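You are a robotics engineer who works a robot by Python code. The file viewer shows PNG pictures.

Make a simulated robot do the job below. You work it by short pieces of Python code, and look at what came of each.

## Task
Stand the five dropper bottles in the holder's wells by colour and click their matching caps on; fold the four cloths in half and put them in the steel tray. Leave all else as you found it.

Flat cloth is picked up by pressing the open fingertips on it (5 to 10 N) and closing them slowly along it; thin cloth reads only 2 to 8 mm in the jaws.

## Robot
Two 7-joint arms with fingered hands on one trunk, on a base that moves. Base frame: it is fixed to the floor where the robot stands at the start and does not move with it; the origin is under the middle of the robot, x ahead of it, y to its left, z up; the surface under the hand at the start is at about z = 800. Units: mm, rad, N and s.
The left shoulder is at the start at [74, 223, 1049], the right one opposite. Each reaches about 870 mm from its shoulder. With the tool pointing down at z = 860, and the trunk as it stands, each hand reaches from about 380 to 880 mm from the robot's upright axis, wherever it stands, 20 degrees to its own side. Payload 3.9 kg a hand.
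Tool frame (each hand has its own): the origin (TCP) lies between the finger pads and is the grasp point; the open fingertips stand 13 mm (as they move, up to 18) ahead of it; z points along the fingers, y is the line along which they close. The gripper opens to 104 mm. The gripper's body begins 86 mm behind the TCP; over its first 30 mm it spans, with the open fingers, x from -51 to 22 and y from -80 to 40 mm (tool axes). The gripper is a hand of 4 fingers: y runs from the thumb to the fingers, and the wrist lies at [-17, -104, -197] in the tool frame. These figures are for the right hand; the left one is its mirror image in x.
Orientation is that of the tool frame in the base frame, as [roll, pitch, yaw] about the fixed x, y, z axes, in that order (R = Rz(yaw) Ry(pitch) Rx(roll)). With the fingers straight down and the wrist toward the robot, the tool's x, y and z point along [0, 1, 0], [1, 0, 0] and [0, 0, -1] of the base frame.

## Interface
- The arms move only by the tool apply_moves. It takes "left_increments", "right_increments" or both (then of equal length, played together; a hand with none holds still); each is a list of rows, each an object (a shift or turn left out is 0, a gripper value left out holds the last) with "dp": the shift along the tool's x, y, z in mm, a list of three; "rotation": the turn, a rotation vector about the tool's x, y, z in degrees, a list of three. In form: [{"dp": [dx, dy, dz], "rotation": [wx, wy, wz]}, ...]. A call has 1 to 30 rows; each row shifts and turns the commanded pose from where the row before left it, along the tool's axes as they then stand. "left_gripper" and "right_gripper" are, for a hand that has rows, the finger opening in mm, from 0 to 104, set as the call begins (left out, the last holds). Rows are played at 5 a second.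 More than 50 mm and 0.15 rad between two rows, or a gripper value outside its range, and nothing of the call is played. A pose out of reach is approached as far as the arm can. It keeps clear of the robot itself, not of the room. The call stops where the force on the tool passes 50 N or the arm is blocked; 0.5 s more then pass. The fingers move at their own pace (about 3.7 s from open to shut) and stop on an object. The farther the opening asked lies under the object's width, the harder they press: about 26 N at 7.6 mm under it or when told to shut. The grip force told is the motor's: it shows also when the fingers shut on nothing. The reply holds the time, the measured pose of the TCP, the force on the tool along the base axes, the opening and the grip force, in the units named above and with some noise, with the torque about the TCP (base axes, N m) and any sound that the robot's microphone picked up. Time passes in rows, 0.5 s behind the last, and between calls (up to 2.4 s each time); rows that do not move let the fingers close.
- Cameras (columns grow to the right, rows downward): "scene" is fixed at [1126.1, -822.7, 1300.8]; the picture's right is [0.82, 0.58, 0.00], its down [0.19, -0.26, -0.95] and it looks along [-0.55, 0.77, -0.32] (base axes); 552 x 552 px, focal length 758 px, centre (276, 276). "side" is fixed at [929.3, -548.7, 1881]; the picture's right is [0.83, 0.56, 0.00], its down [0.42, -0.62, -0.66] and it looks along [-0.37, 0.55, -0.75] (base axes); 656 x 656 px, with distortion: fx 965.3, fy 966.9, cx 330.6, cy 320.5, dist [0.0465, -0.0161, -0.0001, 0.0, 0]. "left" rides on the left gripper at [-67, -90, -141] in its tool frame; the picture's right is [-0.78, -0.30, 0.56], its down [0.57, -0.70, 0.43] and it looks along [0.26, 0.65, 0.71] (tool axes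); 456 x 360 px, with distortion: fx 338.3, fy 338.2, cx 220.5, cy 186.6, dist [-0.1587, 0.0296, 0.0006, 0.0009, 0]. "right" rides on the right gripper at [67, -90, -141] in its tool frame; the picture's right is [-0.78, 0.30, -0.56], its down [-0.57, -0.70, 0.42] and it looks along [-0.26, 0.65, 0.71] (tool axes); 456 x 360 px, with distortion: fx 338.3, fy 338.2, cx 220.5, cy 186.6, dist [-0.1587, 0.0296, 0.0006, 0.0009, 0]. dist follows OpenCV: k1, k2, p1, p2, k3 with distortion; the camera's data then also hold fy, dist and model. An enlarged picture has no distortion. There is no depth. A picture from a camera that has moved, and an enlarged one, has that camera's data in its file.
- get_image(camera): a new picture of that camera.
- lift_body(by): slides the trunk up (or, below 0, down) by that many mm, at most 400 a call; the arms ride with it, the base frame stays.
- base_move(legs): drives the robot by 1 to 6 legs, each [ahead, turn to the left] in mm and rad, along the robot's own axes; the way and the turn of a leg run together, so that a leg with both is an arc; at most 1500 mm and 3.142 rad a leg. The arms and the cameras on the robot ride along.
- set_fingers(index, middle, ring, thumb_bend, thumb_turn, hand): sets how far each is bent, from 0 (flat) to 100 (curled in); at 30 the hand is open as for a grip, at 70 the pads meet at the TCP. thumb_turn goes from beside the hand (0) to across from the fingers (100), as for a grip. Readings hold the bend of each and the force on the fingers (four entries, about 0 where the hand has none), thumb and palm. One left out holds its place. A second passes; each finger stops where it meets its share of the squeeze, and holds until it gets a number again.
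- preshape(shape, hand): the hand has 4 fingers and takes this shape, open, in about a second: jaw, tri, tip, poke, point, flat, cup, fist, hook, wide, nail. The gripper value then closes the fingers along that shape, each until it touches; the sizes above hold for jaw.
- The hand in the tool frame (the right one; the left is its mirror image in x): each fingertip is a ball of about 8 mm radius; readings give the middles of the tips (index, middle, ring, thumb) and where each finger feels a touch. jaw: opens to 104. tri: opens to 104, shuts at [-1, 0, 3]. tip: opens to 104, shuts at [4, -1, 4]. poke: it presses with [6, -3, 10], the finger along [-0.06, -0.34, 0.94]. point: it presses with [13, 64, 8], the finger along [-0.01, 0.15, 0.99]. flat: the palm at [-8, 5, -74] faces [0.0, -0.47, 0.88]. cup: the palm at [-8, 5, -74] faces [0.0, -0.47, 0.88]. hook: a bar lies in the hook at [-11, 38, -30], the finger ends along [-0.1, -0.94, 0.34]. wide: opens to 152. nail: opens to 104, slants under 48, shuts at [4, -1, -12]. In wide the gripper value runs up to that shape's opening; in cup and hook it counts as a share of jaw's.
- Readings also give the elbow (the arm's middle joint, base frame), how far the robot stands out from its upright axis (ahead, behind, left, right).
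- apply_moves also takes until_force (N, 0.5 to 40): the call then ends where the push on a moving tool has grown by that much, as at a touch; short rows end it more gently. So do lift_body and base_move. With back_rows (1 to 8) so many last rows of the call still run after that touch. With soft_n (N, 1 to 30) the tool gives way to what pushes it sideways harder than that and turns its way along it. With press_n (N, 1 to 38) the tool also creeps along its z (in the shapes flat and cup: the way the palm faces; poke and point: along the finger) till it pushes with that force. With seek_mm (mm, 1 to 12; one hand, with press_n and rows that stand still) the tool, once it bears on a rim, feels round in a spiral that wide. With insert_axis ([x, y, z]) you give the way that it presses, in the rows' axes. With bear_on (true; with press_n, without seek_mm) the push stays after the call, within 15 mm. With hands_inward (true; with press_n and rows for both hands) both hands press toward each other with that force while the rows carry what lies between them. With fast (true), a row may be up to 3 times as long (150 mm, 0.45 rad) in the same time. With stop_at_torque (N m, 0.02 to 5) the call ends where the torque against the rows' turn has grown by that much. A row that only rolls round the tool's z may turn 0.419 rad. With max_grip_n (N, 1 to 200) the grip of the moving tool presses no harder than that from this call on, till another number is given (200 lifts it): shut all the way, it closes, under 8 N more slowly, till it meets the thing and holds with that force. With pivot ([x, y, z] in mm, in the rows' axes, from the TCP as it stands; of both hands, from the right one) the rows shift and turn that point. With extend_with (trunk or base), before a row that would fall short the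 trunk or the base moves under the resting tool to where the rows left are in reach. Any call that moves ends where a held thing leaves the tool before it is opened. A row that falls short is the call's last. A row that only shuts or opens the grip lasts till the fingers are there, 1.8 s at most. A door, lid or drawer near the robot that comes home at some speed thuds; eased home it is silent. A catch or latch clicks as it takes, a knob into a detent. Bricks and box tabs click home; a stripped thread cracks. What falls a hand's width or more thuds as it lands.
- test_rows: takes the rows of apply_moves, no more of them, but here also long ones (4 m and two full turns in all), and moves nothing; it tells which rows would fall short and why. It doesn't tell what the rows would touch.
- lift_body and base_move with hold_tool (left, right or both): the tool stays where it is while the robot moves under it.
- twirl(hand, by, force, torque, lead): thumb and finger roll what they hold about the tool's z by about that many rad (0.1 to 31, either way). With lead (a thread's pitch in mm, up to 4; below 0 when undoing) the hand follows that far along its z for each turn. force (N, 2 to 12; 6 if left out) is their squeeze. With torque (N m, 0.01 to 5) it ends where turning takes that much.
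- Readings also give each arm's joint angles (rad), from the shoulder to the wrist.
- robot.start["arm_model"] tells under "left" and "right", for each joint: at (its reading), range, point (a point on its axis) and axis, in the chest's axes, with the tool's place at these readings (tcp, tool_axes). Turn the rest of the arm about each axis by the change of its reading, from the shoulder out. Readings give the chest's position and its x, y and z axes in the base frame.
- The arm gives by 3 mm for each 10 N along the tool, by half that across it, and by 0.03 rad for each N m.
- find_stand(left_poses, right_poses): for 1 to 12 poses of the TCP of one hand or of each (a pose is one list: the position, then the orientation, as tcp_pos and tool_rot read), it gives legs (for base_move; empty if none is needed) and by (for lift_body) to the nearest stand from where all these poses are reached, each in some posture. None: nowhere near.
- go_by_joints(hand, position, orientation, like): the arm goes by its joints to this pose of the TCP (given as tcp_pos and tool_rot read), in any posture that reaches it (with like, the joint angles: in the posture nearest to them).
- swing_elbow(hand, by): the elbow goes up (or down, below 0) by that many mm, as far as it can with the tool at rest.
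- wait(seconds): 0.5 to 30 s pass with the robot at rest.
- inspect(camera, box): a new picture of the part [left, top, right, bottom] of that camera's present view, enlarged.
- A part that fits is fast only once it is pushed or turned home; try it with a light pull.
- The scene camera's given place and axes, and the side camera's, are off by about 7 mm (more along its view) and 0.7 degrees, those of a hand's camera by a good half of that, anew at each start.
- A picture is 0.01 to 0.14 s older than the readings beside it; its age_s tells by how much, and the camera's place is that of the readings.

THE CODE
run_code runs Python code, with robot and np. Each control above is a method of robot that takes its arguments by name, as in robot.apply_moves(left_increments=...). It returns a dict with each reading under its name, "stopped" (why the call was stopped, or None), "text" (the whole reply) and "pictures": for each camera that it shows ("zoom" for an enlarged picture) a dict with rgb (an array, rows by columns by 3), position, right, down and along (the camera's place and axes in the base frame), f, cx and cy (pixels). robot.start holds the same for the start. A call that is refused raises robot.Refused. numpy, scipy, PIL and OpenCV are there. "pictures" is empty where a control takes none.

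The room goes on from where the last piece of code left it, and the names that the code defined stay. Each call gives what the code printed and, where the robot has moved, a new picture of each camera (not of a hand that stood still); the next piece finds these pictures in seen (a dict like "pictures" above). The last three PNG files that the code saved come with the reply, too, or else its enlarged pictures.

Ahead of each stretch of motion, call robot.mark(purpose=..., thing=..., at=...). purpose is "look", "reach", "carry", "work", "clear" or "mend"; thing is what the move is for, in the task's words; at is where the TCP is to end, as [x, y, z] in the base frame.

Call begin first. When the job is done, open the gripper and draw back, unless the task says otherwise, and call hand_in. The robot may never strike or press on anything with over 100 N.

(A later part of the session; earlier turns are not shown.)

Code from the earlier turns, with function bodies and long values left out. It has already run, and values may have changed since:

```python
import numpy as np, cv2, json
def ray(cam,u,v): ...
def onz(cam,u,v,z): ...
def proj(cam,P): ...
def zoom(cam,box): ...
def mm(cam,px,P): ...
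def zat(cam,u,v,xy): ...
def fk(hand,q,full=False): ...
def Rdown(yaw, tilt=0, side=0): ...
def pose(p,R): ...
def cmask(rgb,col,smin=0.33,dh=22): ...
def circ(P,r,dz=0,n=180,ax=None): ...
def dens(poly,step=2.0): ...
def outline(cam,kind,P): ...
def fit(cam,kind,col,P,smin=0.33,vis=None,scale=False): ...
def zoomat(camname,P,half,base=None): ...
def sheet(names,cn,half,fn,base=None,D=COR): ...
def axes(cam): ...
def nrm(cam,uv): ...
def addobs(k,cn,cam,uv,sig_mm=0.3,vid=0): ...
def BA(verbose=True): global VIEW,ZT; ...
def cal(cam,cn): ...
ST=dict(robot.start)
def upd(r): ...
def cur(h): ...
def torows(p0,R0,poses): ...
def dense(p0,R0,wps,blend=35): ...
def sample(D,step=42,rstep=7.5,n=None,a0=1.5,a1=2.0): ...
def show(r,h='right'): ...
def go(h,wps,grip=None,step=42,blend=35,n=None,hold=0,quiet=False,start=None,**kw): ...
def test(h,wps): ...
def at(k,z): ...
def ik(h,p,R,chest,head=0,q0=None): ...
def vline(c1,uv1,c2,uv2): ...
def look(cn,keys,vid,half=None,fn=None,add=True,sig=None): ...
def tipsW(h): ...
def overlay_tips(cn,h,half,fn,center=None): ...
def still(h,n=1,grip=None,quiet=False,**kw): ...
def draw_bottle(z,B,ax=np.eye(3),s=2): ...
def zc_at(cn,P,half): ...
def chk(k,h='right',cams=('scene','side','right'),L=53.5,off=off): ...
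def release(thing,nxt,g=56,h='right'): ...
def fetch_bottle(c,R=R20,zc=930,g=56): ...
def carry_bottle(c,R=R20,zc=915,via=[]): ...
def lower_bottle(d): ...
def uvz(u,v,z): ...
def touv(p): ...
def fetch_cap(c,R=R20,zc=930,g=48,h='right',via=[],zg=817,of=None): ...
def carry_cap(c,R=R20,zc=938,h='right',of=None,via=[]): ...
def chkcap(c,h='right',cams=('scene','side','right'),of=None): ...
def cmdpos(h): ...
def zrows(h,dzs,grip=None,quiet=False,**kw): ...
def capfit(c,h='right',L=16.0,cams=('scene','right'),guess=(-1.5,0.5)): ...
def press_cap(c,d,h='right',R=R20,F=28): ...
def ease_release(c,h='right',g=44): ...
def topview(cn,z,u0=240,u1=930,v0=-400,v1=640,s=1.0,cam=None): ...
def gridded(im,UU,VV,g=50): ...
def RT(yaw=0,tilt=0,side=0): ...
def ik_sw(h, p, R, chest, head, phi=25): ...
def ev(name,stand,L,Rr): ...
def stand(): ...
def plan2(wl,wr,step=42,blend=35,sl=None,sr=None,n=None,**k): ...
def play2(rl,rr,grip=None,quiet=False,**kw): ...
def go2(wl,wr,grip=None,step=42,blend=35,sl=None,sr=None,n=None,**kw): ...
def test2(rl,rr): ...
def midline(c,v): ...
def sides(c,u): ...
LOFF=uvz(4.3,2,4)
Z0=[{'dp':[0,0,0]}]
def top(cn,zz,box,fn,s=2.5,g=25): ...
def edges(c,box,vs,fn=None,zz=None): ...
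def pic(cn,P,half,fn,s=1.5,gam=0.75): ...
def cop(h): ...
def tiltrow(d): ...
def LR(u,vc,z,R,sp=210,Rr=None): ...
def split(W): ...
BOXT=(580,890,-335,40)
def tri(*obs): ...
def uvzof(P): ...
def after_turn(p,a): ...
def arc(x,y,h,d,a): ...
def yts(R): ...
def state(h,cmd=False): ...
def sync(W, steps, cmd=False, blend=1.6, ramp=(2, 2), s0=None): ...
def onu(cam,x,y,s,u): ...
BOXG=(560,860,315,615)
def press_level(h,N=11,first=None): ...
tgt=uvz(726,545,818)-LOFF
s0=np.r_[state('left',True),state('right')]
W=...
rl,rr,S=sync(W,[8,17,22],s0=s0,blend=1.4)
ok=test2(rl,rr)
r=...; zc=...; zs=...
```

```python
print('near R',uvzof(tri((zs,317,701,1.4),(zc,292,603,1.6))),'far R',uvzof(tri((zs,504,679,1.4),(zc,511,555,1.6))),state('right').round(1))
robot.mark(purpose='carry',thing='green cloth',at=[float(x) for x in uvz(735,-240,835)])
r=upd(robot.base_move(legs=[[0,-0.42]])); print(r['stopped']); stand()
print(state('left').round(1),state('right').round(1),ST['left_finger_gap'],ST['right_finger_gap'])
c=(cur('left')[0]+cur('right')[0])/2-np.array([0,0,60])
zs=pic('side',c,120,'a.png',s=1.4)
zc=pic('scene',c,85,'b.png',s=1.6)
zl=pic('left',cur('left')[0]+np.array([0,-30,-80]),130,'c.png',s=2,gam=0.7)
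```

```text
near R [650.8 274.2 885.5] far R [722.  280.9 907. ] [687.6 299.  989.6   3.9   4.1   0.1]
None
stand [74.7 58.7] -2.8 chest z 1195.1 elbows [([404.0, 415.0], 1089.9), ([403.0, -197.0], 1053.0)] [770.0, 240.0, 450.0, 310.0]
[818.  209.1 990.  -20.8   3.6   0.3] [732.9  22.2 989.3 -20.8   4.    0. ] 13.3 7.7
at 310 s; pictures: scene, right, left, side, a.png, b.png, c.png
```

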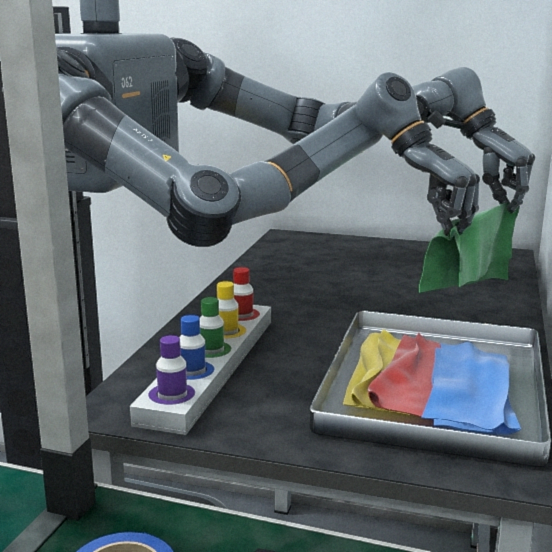

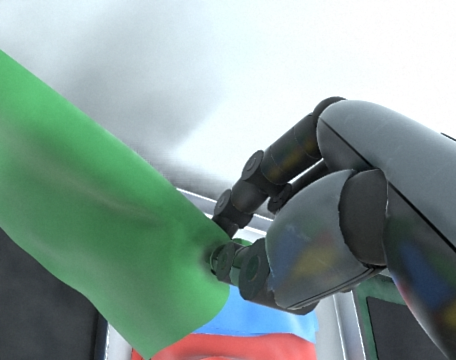

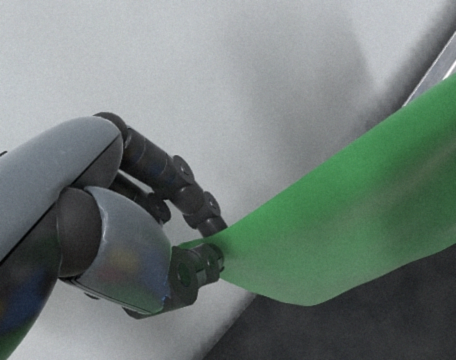

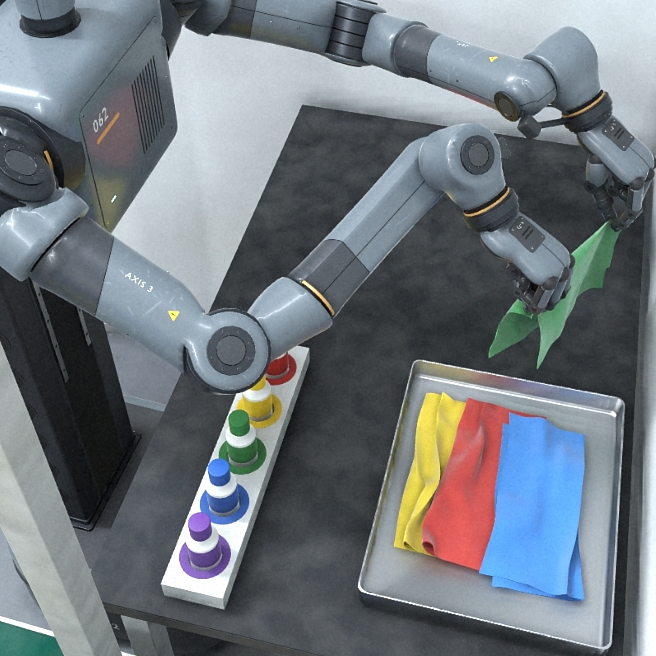

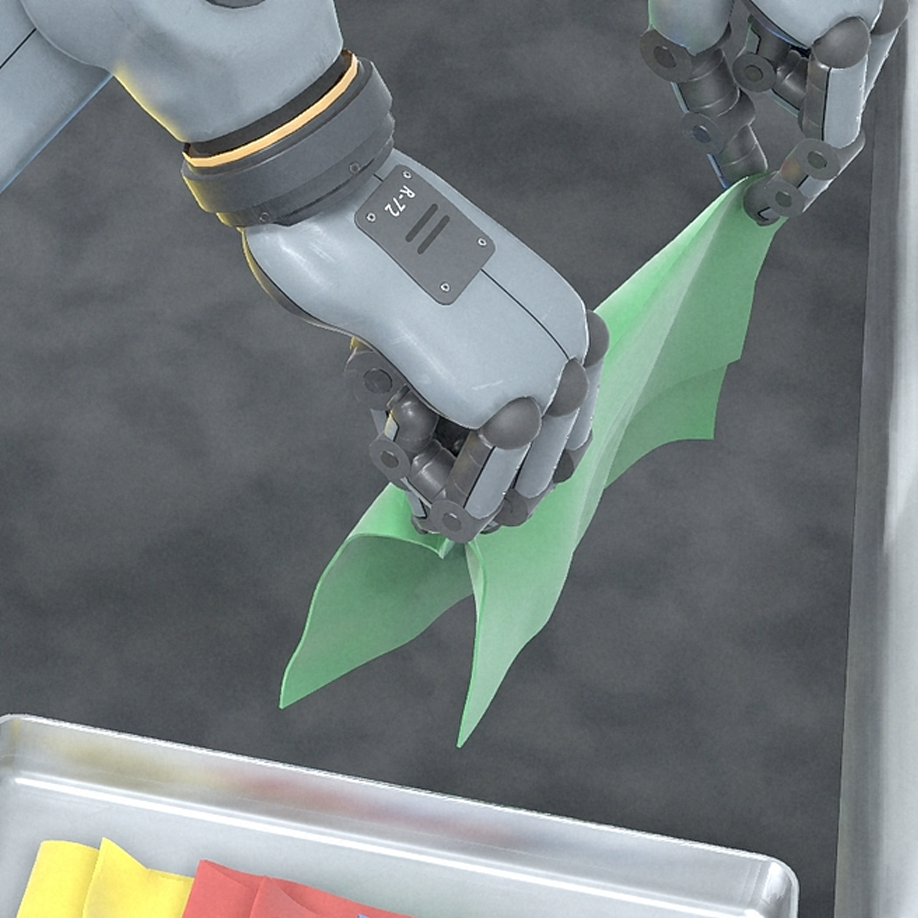

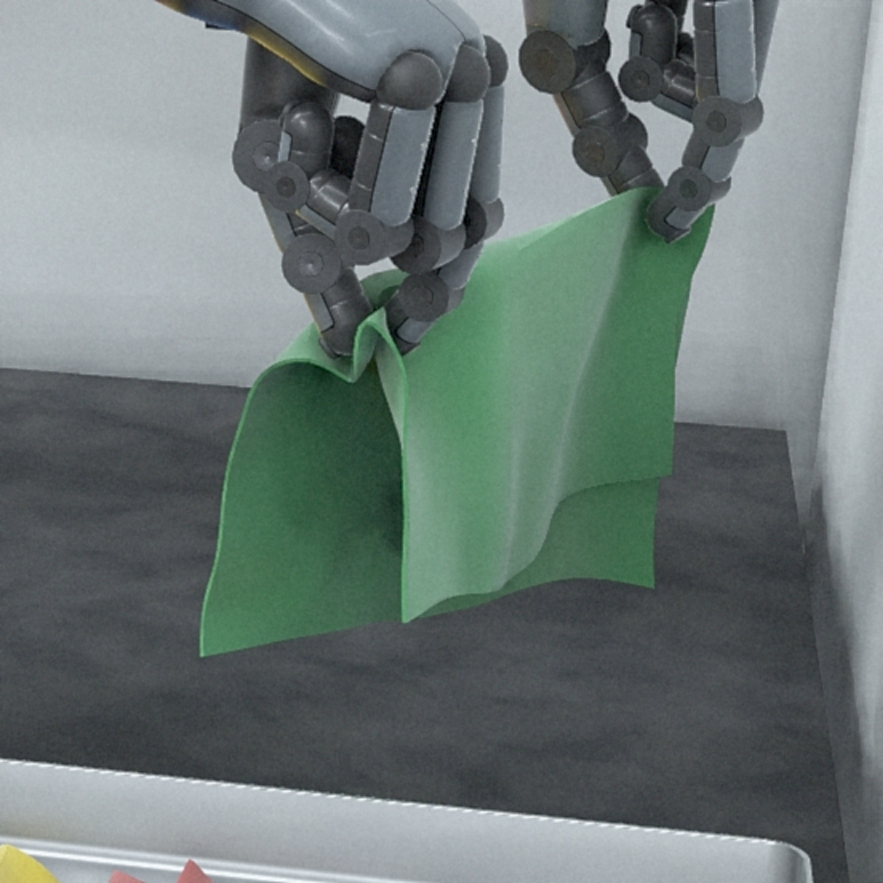

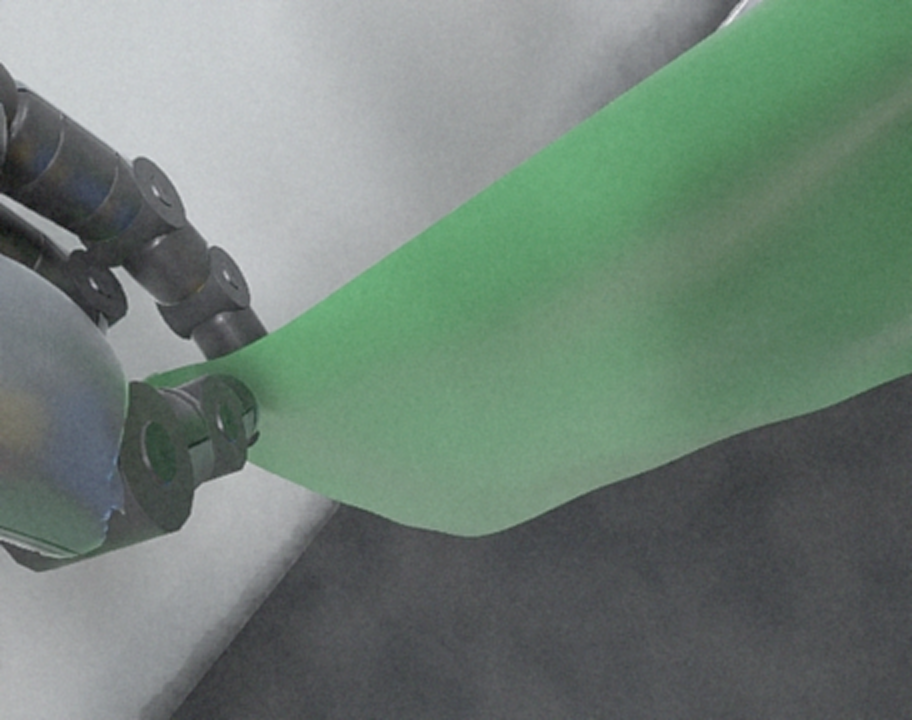

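```python
C={'nearR':tri((zs,281,708,1.4),(zc,202,657,1.6)),'farR':tri((zs,459,746,1.4),(zc,405,622,1.6)),'nearL':tri((zs,713,438,1.4),(zc,654,587,1.6)),'farL':tri((zs,741,358,1.4),(zc,672,474,1.6))}
pl=cur('left')[0]+LOFF; pr=cur('right')[0]; e=(pl-pr); e[2]=0; print(np.linalg.norm(e)); e/=np.linalg.norm(e); n=np.array([e[1],-e[0],0])
for k,P in C.items():
    o=pl if k[-1]=='L' else pr
    print(k,uvzof(P),'ahead %.0f left %.0f down %.0f'%((P-o)@n,(P-o)@e,o[2]-P[2]))
im,UU,VV=top('side',815,BOXT,'c.png',s=2.2)
```

```text
205.37869302610775
nearR [692.2  17.5 880.5] ahead -35 left -21 down 109
farR [752.7  -6.4 906.5] ahead 30 left -18 down 83
nearL [833.1 215.3 852.1] ahead 11 left 12 down 138
farL [834.9 218.6 892.7] ahead 11 left 16 down 97
at 310 s; pictures: c.png
```

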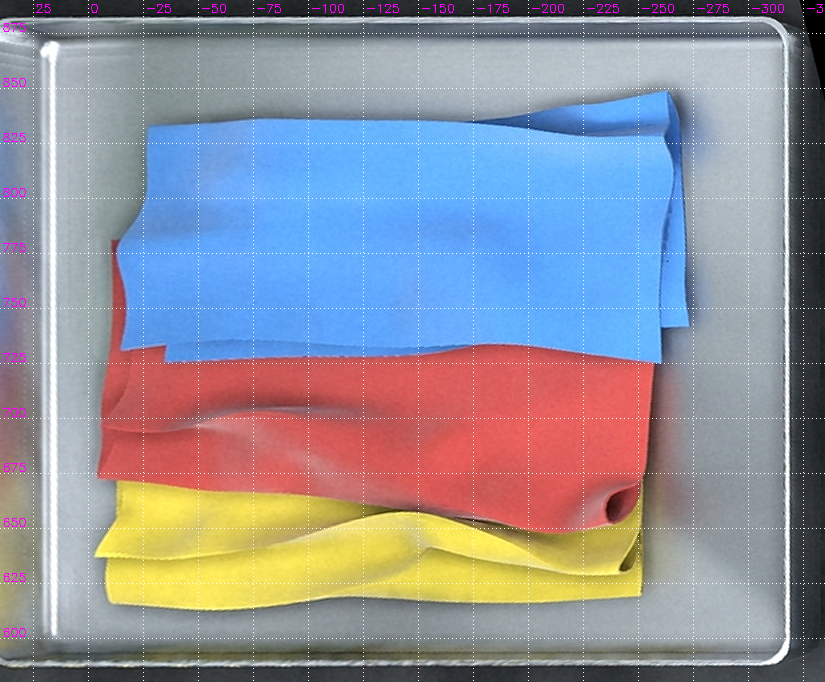

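```python
W=[((824,-10,990,-2,14),(842,-213,984,-2,14)),
   ((824,-34,972,0,15),(858,-234,946,0,16)),
   ((817,-34,953,0,15),(854,-233,926,0,16)),
   ((802,-34,936,0,15),(828,-236,912,0,16)),
   ((812,-34,917,0,15),(798,-237,902,0,16))]
rl,rr,S=sync(W,[32,20,12,11,11],blend=1.3)
print(S[:,[0,1,2,6,7,8]].round()); ok=test2(rl,rr)
if ok:
    r=play2(rl,rr)
    c=uvz(815,-135,860)
    zs=pic('side',c,130,'a.png',s=1.3)
    zc=pic('scene',c,80,'b.png',s=1.6)
    zl=pic('left',uvz(815,-50,840),120,'c.png',s=2,gam=0.7)
```

```text
rows 19 spacing [204.0, 201.0, 199.0, 198.0, 198.0, 198.0, 200.0, 202.0, 204.0, 204.0, 204.0, 204.0, 204.0, 205.0, 205.0, 204.0, 203.0, 204.0, 204.0]
[[ 818.  198.  990.  738.   11.  989.]
 [ 819.  173.  990.  751.  -17.  988.]
 [ 820.  146.  990.  765.  -46.  988.]
 [ 820.  119.  990.  778.  -75.  987.]
 [ 821.   92.  990.  791. -104.  986.]
 [ 822.   65.  990.  805. -133.  986.]
 [ 823.   37.  990.  818. -162.  985.]
 [ 823.   10.  990.  832. -191.  984.]
 [ 824.  -11.  988.  843. -214.  979.]
 [ 824.  -23.  980.  851. -224.  964.]
 [ 823.  -32.  972.  856. -232.  948.]
 [ 820.  -34.  962.  856. -233.  935.]
 [ 816.  -34.  952.  851. -233.  925.]
 [ 810.  -34.  945.  842. -234.  920.]
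 [ 805.  -34.  939.  833. -235.  914.]
 [ 804.  -34.  933.  822. -236.  910.]
 [ 807.  -34.  926.  812. -237.  907.]
 [ 811.  -34.  920.  802. -237.  903.]
 [ 812.  -34.  917.  798. -237.  902.]]
every row is in reach
left t 314.3 uv [807.5 -36.7] z 913.3 yaw -0.2 F [-0.2, -1.0, -0.8] gap 12.9 grip 18.6 ff [0.1, 0.0, 0.0, 0.0, 0.0, 0.0]
right t 314.3 uv [ 797.6 -236.2] z 902.1 yaw -0.2 F [-0.2, 1.2, -0.3] gap 7.3 grip 17.4 ff [0.0, 0.0, 0.0, 0.1, 0.0, 0.1]
stand [74.7 58.7] -2.8 chest z 1194.0 elbows [([424.0, 241.0], 1055.0), ([307.0, -346.0], 1030.0)] [770.0, 240.0, 290.0, 470.0]
at 314 s; pictures: scene, right, left, side, a.png, b.png, c.png
```

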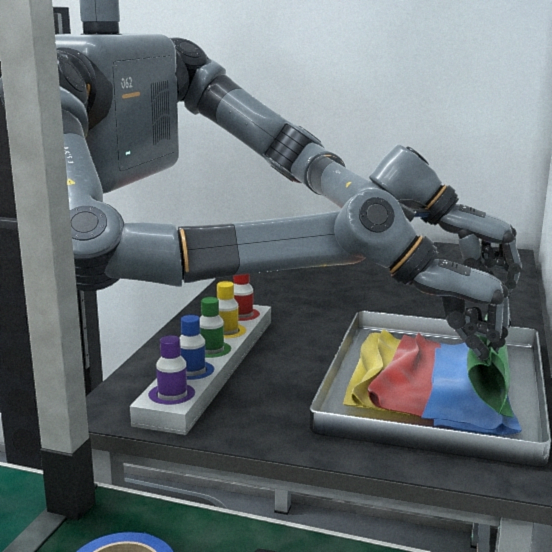

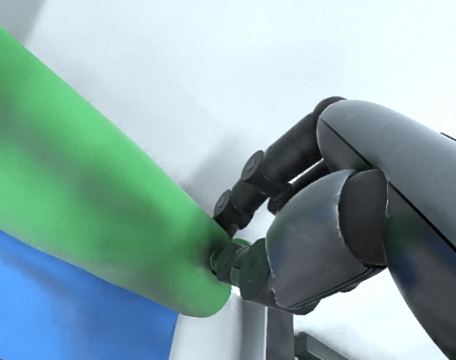

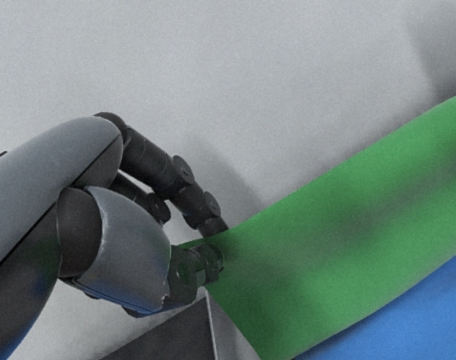

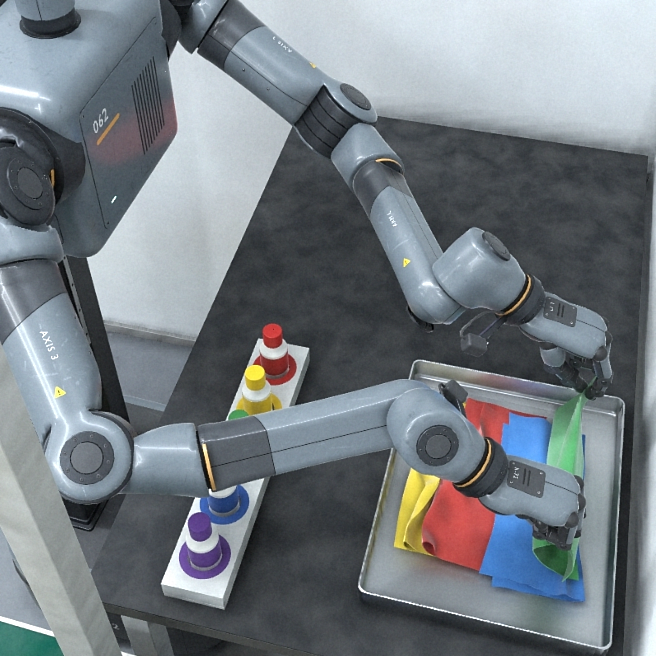

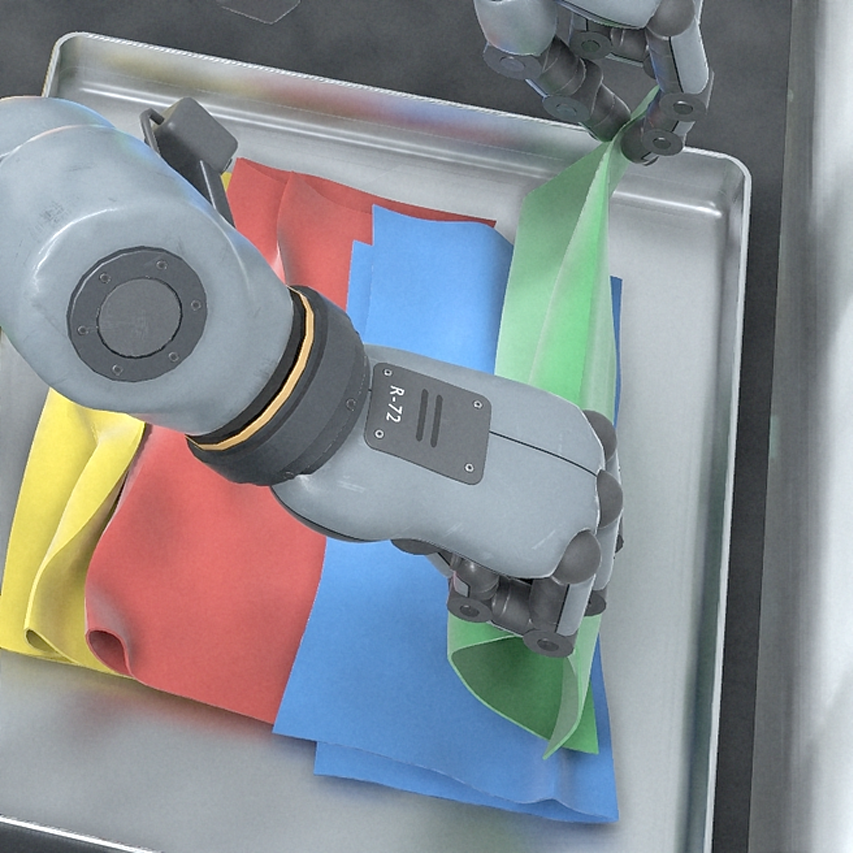

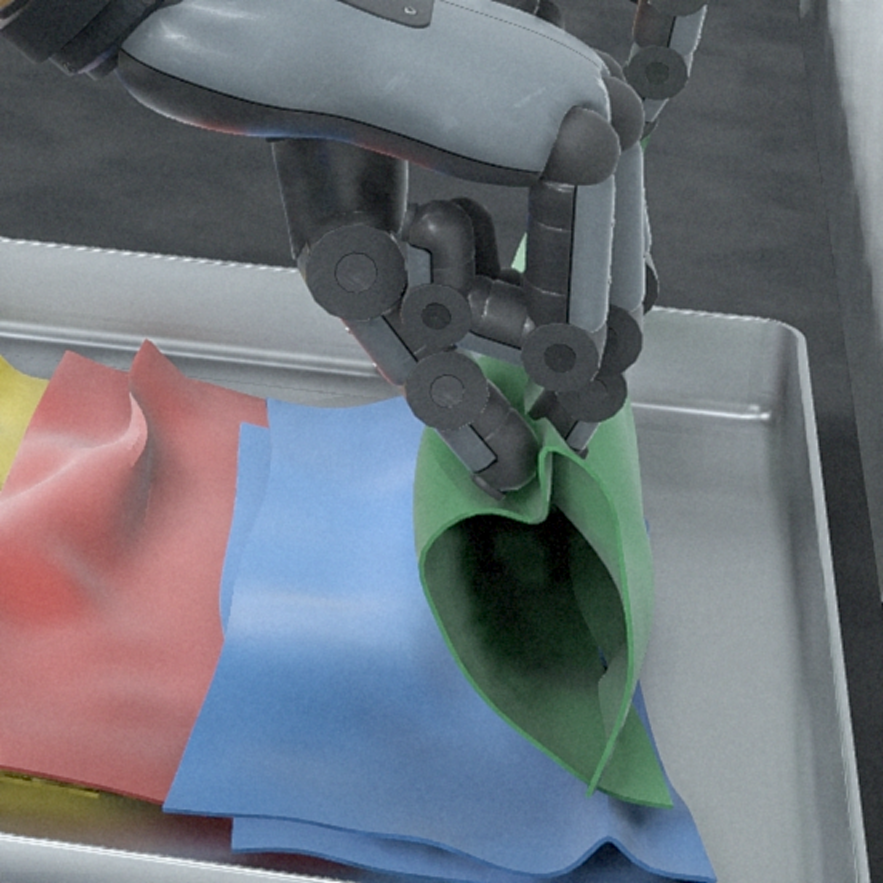

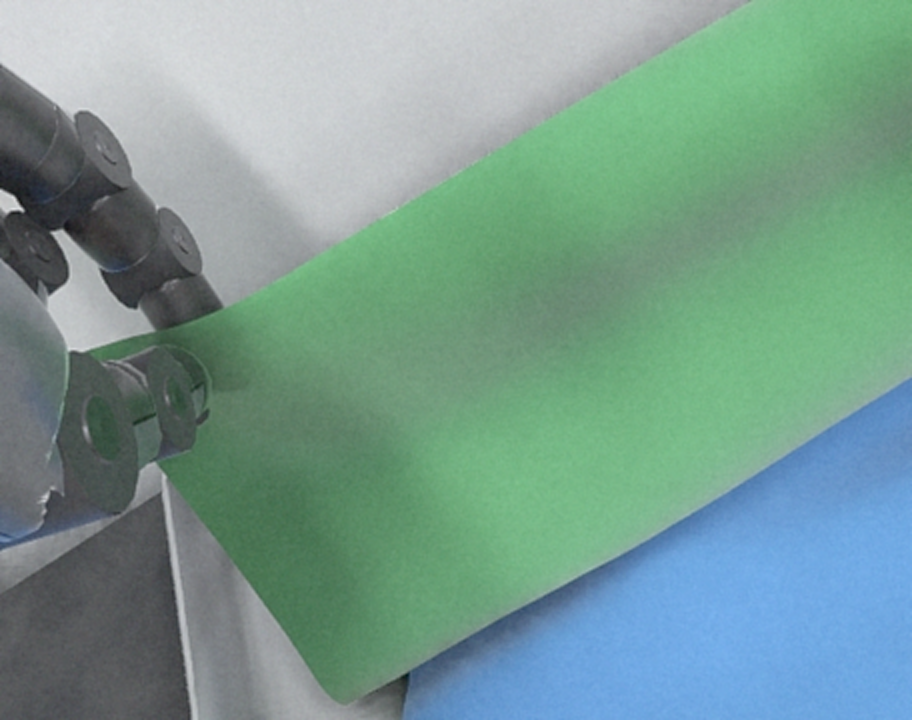

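```python
print('longR',uvzof(tri((zs,598,753,1.3),(zc,671,805,1.6))),'shortR',uvzof(tri((zs,546,757,1.3),(zc,591,794,1.6))))
W=[((798,-34,909,0,16),(778,-237,899,0,16)),
   ((775,-34,888,0,17),(761,-237,882,0,17)),
   ((746,-34,856,0,19),(744,-237,855,0,18)),
   ((729,-34,834,0,20),(733,-237,836,0,18))]
rl,rr,S=sync(W,[11,14,15,12],blend=1.3)
print(S[:,[0,1,2,6,7,8]].round()); ok=test2(rl,rr)
if ok:
    r=play2(rl,rr)
    c=uvz(770,-135,825)
    zs=pic('side',c,130,'a.png',s=1.3)
    zc=pic('scene',c,85,'b.png',s=1.6)
```

```text
longR [ 840.  -242.6  819.4] shortR [ 821.5 -251.3  824. ]
rows 11 spacing [203.0, 204.0, 204.0, 204.0, 204.0, 203.0, 203.0, 203.0, 203.0, 203.0, 203.0]
[[ 809.  -35.  916.  794. -236.  901.]
 [ 802.  -34.  911.  784. -237.  900.]
 [ 794.  -34.  905.  775. -237.  896.]
 [ 784.  -34.  896.  768. -237.  889.]
 [ 774.  -34.  887.  761. -237.  881.]
 [ 764.  -34.  876.  755. -237.  872.]
 [ 755.  -34.  866.  749. -237.  863.]
 [ 746.  -34.  855.  744. -237.  854.]
 [ 738.  -34.  846.  739. -237.  846.]
 [ 732.  -34.  837.  735. -237.  839.]
 [ 729.  -34.  834.  733. -237.  836.]]
every row is in reach
left t 317.6 uv [724.6 -36. ] z 829.9 yaw 0.1 F [0.4, -1.5, -0.6] gap 12.9 grip 17.9 ff [0.0, 0.0, 0.0, 0.1, 0.1, 0.0]
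right t 317.6 uv [ 732.7 -238.2] z 836.1 yaw 0.1 F [-0.2, 1.7, -0.2] gap 7.3 grip 18.7 ff [0.0, 0.0, 0.0, 0.1, 0.0, 0.1]
stand [74.7 58.7] -2.8 chest z 1195.2 elbows [([379.0, 276.0], 994.8), ([239.0, -354.0], 993.9)] [700.0, 240.0, 300.0, 490.0]
at 318 s; pictures: scene, right, left, side, a.png, b.png
```

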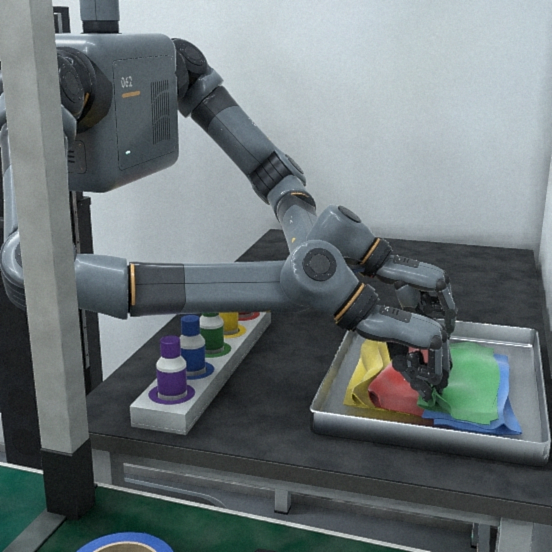

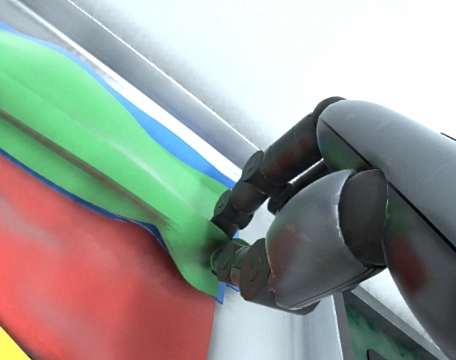

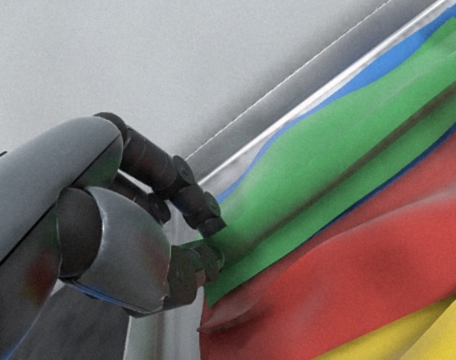

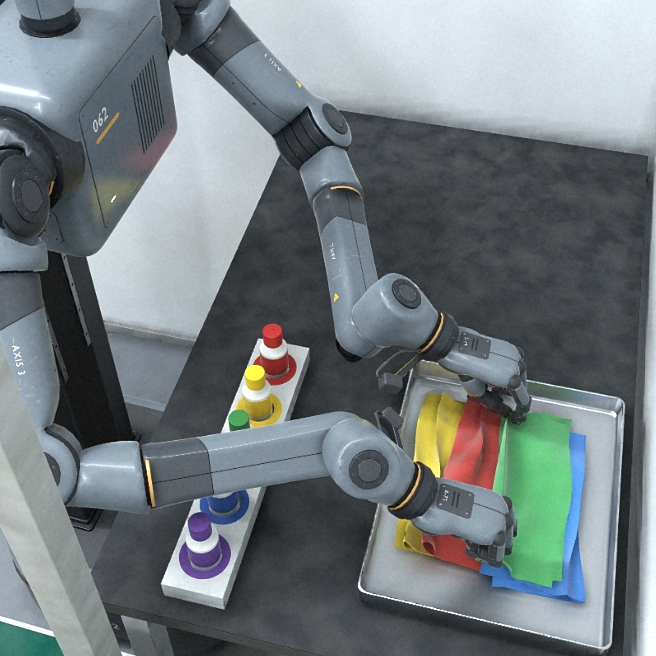

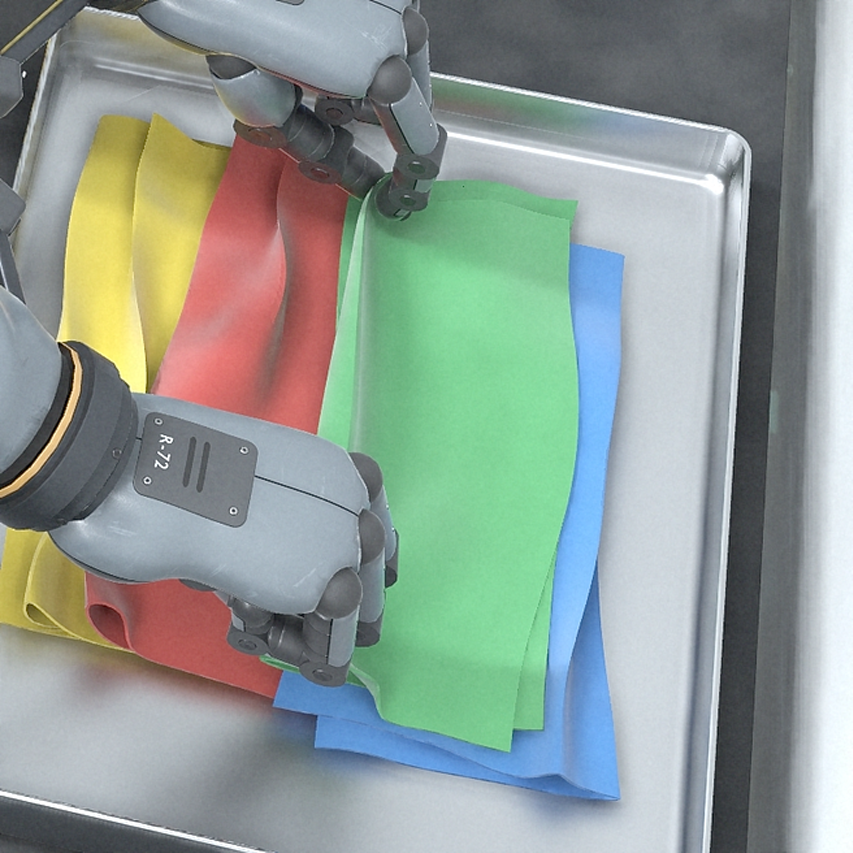

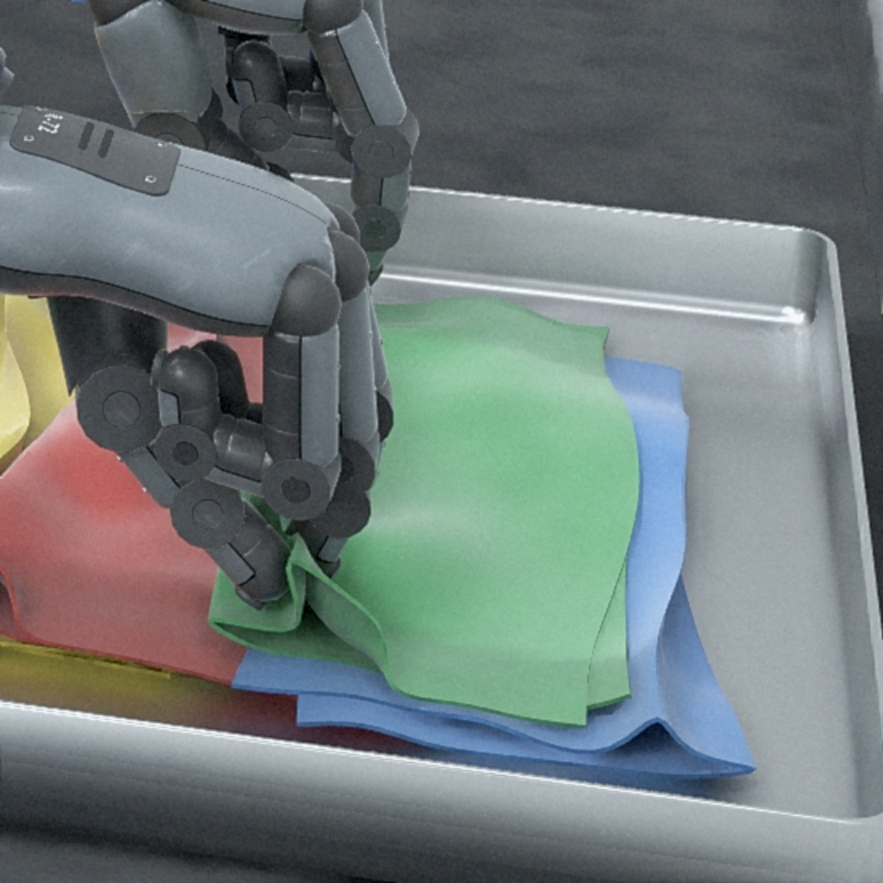

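```python
robot.mark(purpose='clear',thing='green cloth',at=[float(x) for x in uvz(660,-225,905)])
W0=[((728,-34,837,0,18),(732,-237,837,0,17))]
rl,rr,S=sync(W0,[10],blend=0.2)
r=play2(rl,rr,grip=22,quiet=True)
W=[((715,-34,840,0,16),(718,-237,837,0,15)),
   ((704,-34,852,0,13),(706,-237,848,0,13)),
   ((665,-10,905,0,6),(660,-225,905,0,6))]
rl,rr,S=sync(W,[9,12,24],blend=1.2)
ok=test2(rl,rr)
if ok:
    r=play2(rl,rr)
    c=uvz(750,-135,825)
    zs=pic('side',c,130,'a.png',s=1.3)
    zc=pic('scene',c,100,'b.png',s=1.6)
    zl=pic('left',uvz(760,-90,820),170,'c.png',s=2,gam=0.8)
```

```text
rows 1 spacing [203.0]
rows 8 spacing [202.0, 203.0, 203.0, 204.0, 207.0, 210.0, 214.0, 215.0]
every row is in reach
left t 321.6 uv [661.2 -12. ] z 901.6 yaw -0.2 F [-0.1, 0.0, -0.3] gap 22.8 grip 0.0 ff [0.0, 0.0, 0.0, 0.0, 0.0, 0.1]
right t 321.6 uv [ 660.2 -226.3] z 904.6 yaw -0.4 F [0.2, 0.0, -0.2] gap 21.7 grip 0.1 ff [0.1, 0.1, 0.0, 0.0, 0.0, 0.1]
stand [74.7 58.7] -2.8 chest z 1195.0 elbows [([382.0, 305.0], 1001.2), ([226.0, -395.0], 1035.0)] [640.0, 240.0, 320.0, 530.0]
at 322 s; pictures: scene, right, left, side, a.png, b.png, c.png
```

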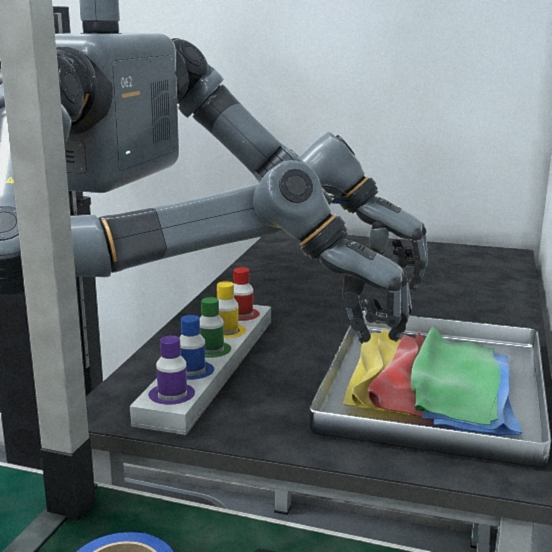

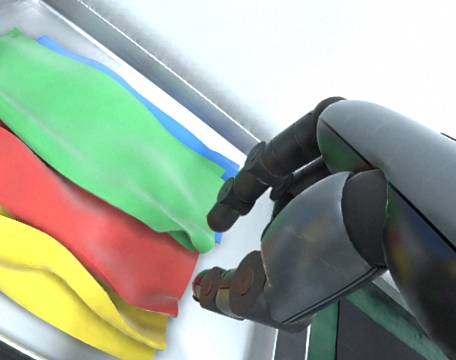

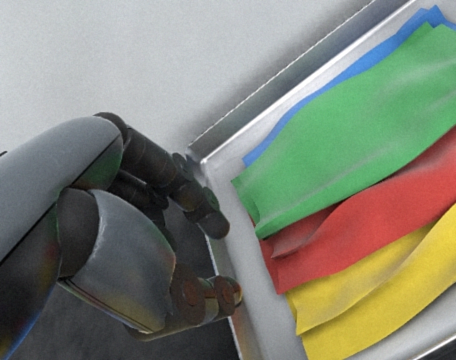

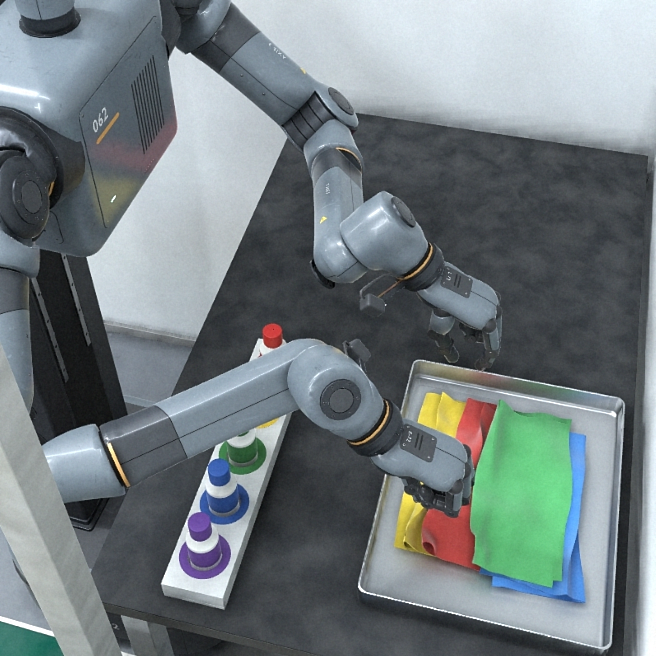

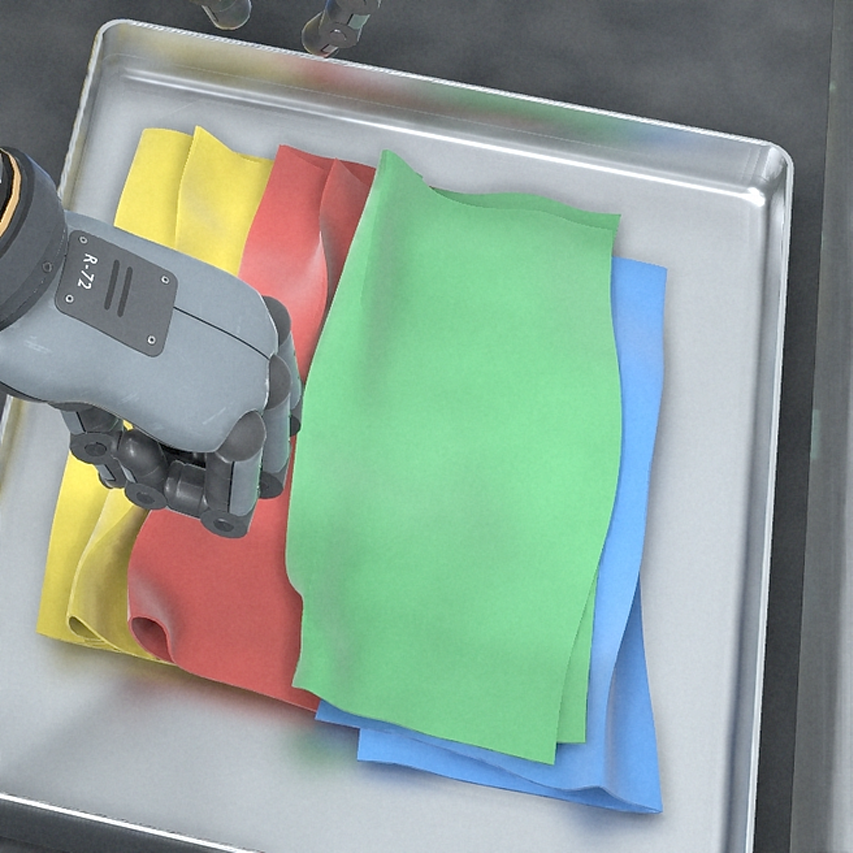

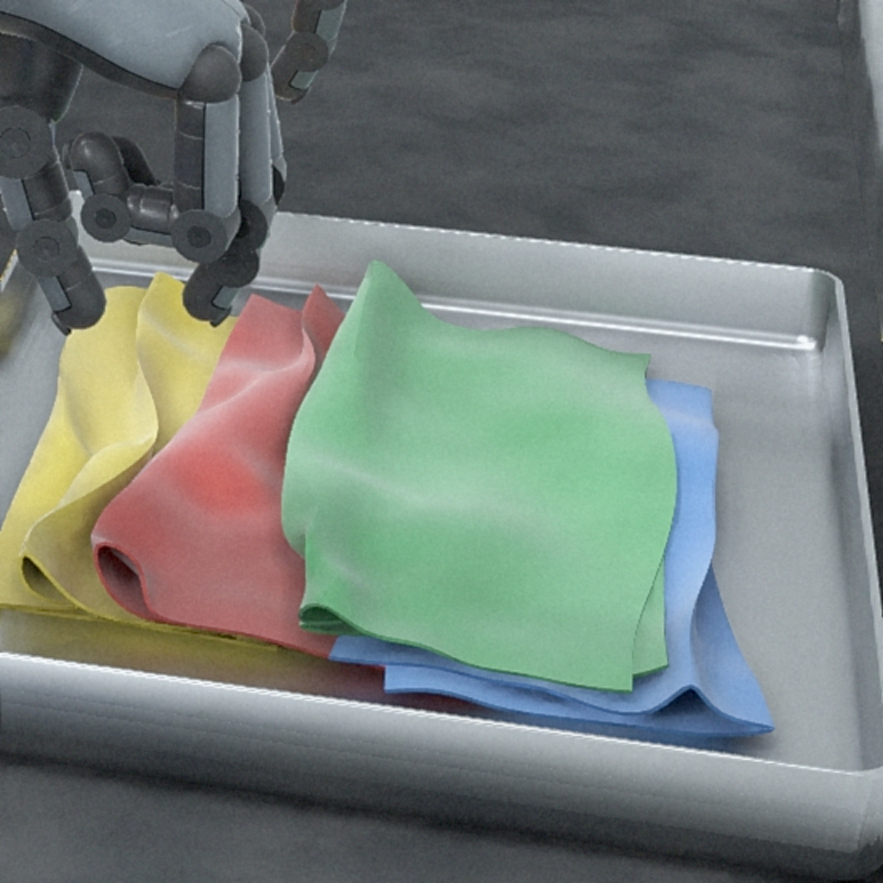

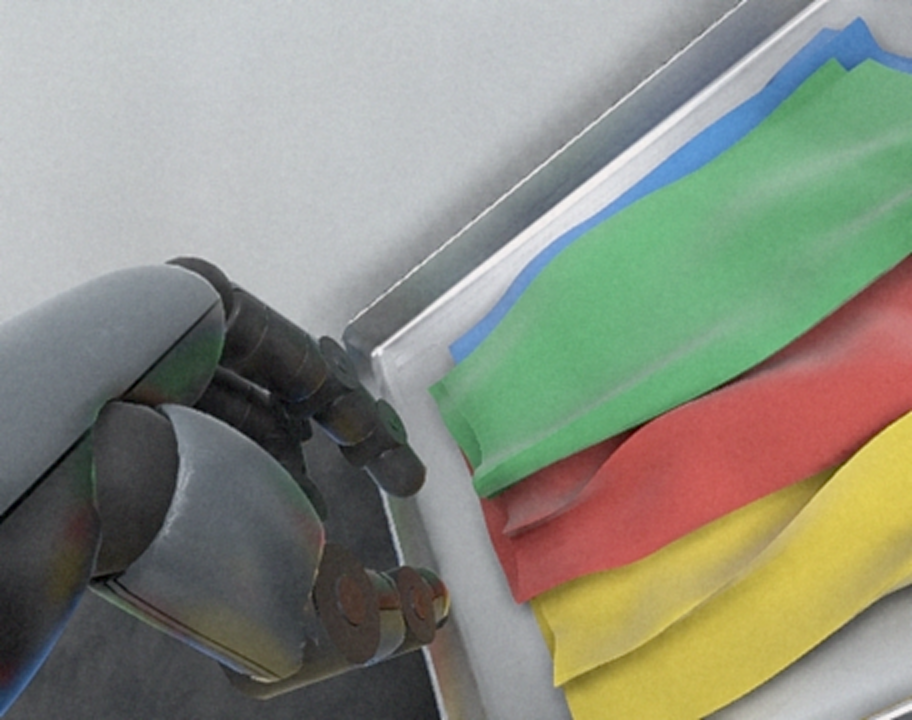

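```python
robot.mark(purpose='clear',thing='green cloth',at=[float(x) for x in uvz(600,-110,1000)])
W=[((625,150,1000,0,10),(600,-110,1000,0,10))]
rl,rr,S=sync(W,[26],blend=2.0)
ok=test2(rl,rr)
if ok:
    r=play2(rl,rr,grip=80)
    im,UU,VV=top('side',815,BOXT,'a.png',s=2.2)
    zc=pic('scene',uvz(403,-180,860),100,'b.png',s=1.6,gam=0.9)
    zs=pic('scene',uvz(740,-140,815),125,'c.png',s=1.6,gam=0.9)
```

```text
rows 10 spacing [218.0, 222.0, 227.0, 233.0, 239.0, 244.0, 250.0, 256.0, 260.0, 261.0]
every row is in reach
left t 324.2 uv [620.4 149.2] z 995.4 yaw -0.2 F [-0.2, 0.0, -0.4] gap 79.8 grip 0.1 ff [0.0, 0.0, 0.0, 0.0, 0.1, 0.0]
right t 324.2 uv [ 599.8 -110. ] z 999.7 yaw 0.1 F [-0.1, 0.2, -0.3] gap 79.4 grip 0.1 ff [0.1, 0.0, 0.0, 0.1, 0.1, 0.1]
stand [74.7 58.7] -2.8 chest z 1195.3 elbows [([325.0, 430.0], 1006.1), ([263.0, -374.0], 1029.0)] [600.0, 240.0, 460.0, 500.0]
at 324 s; pictures: scene, right, left, side, a.png, b.png, c.png
```

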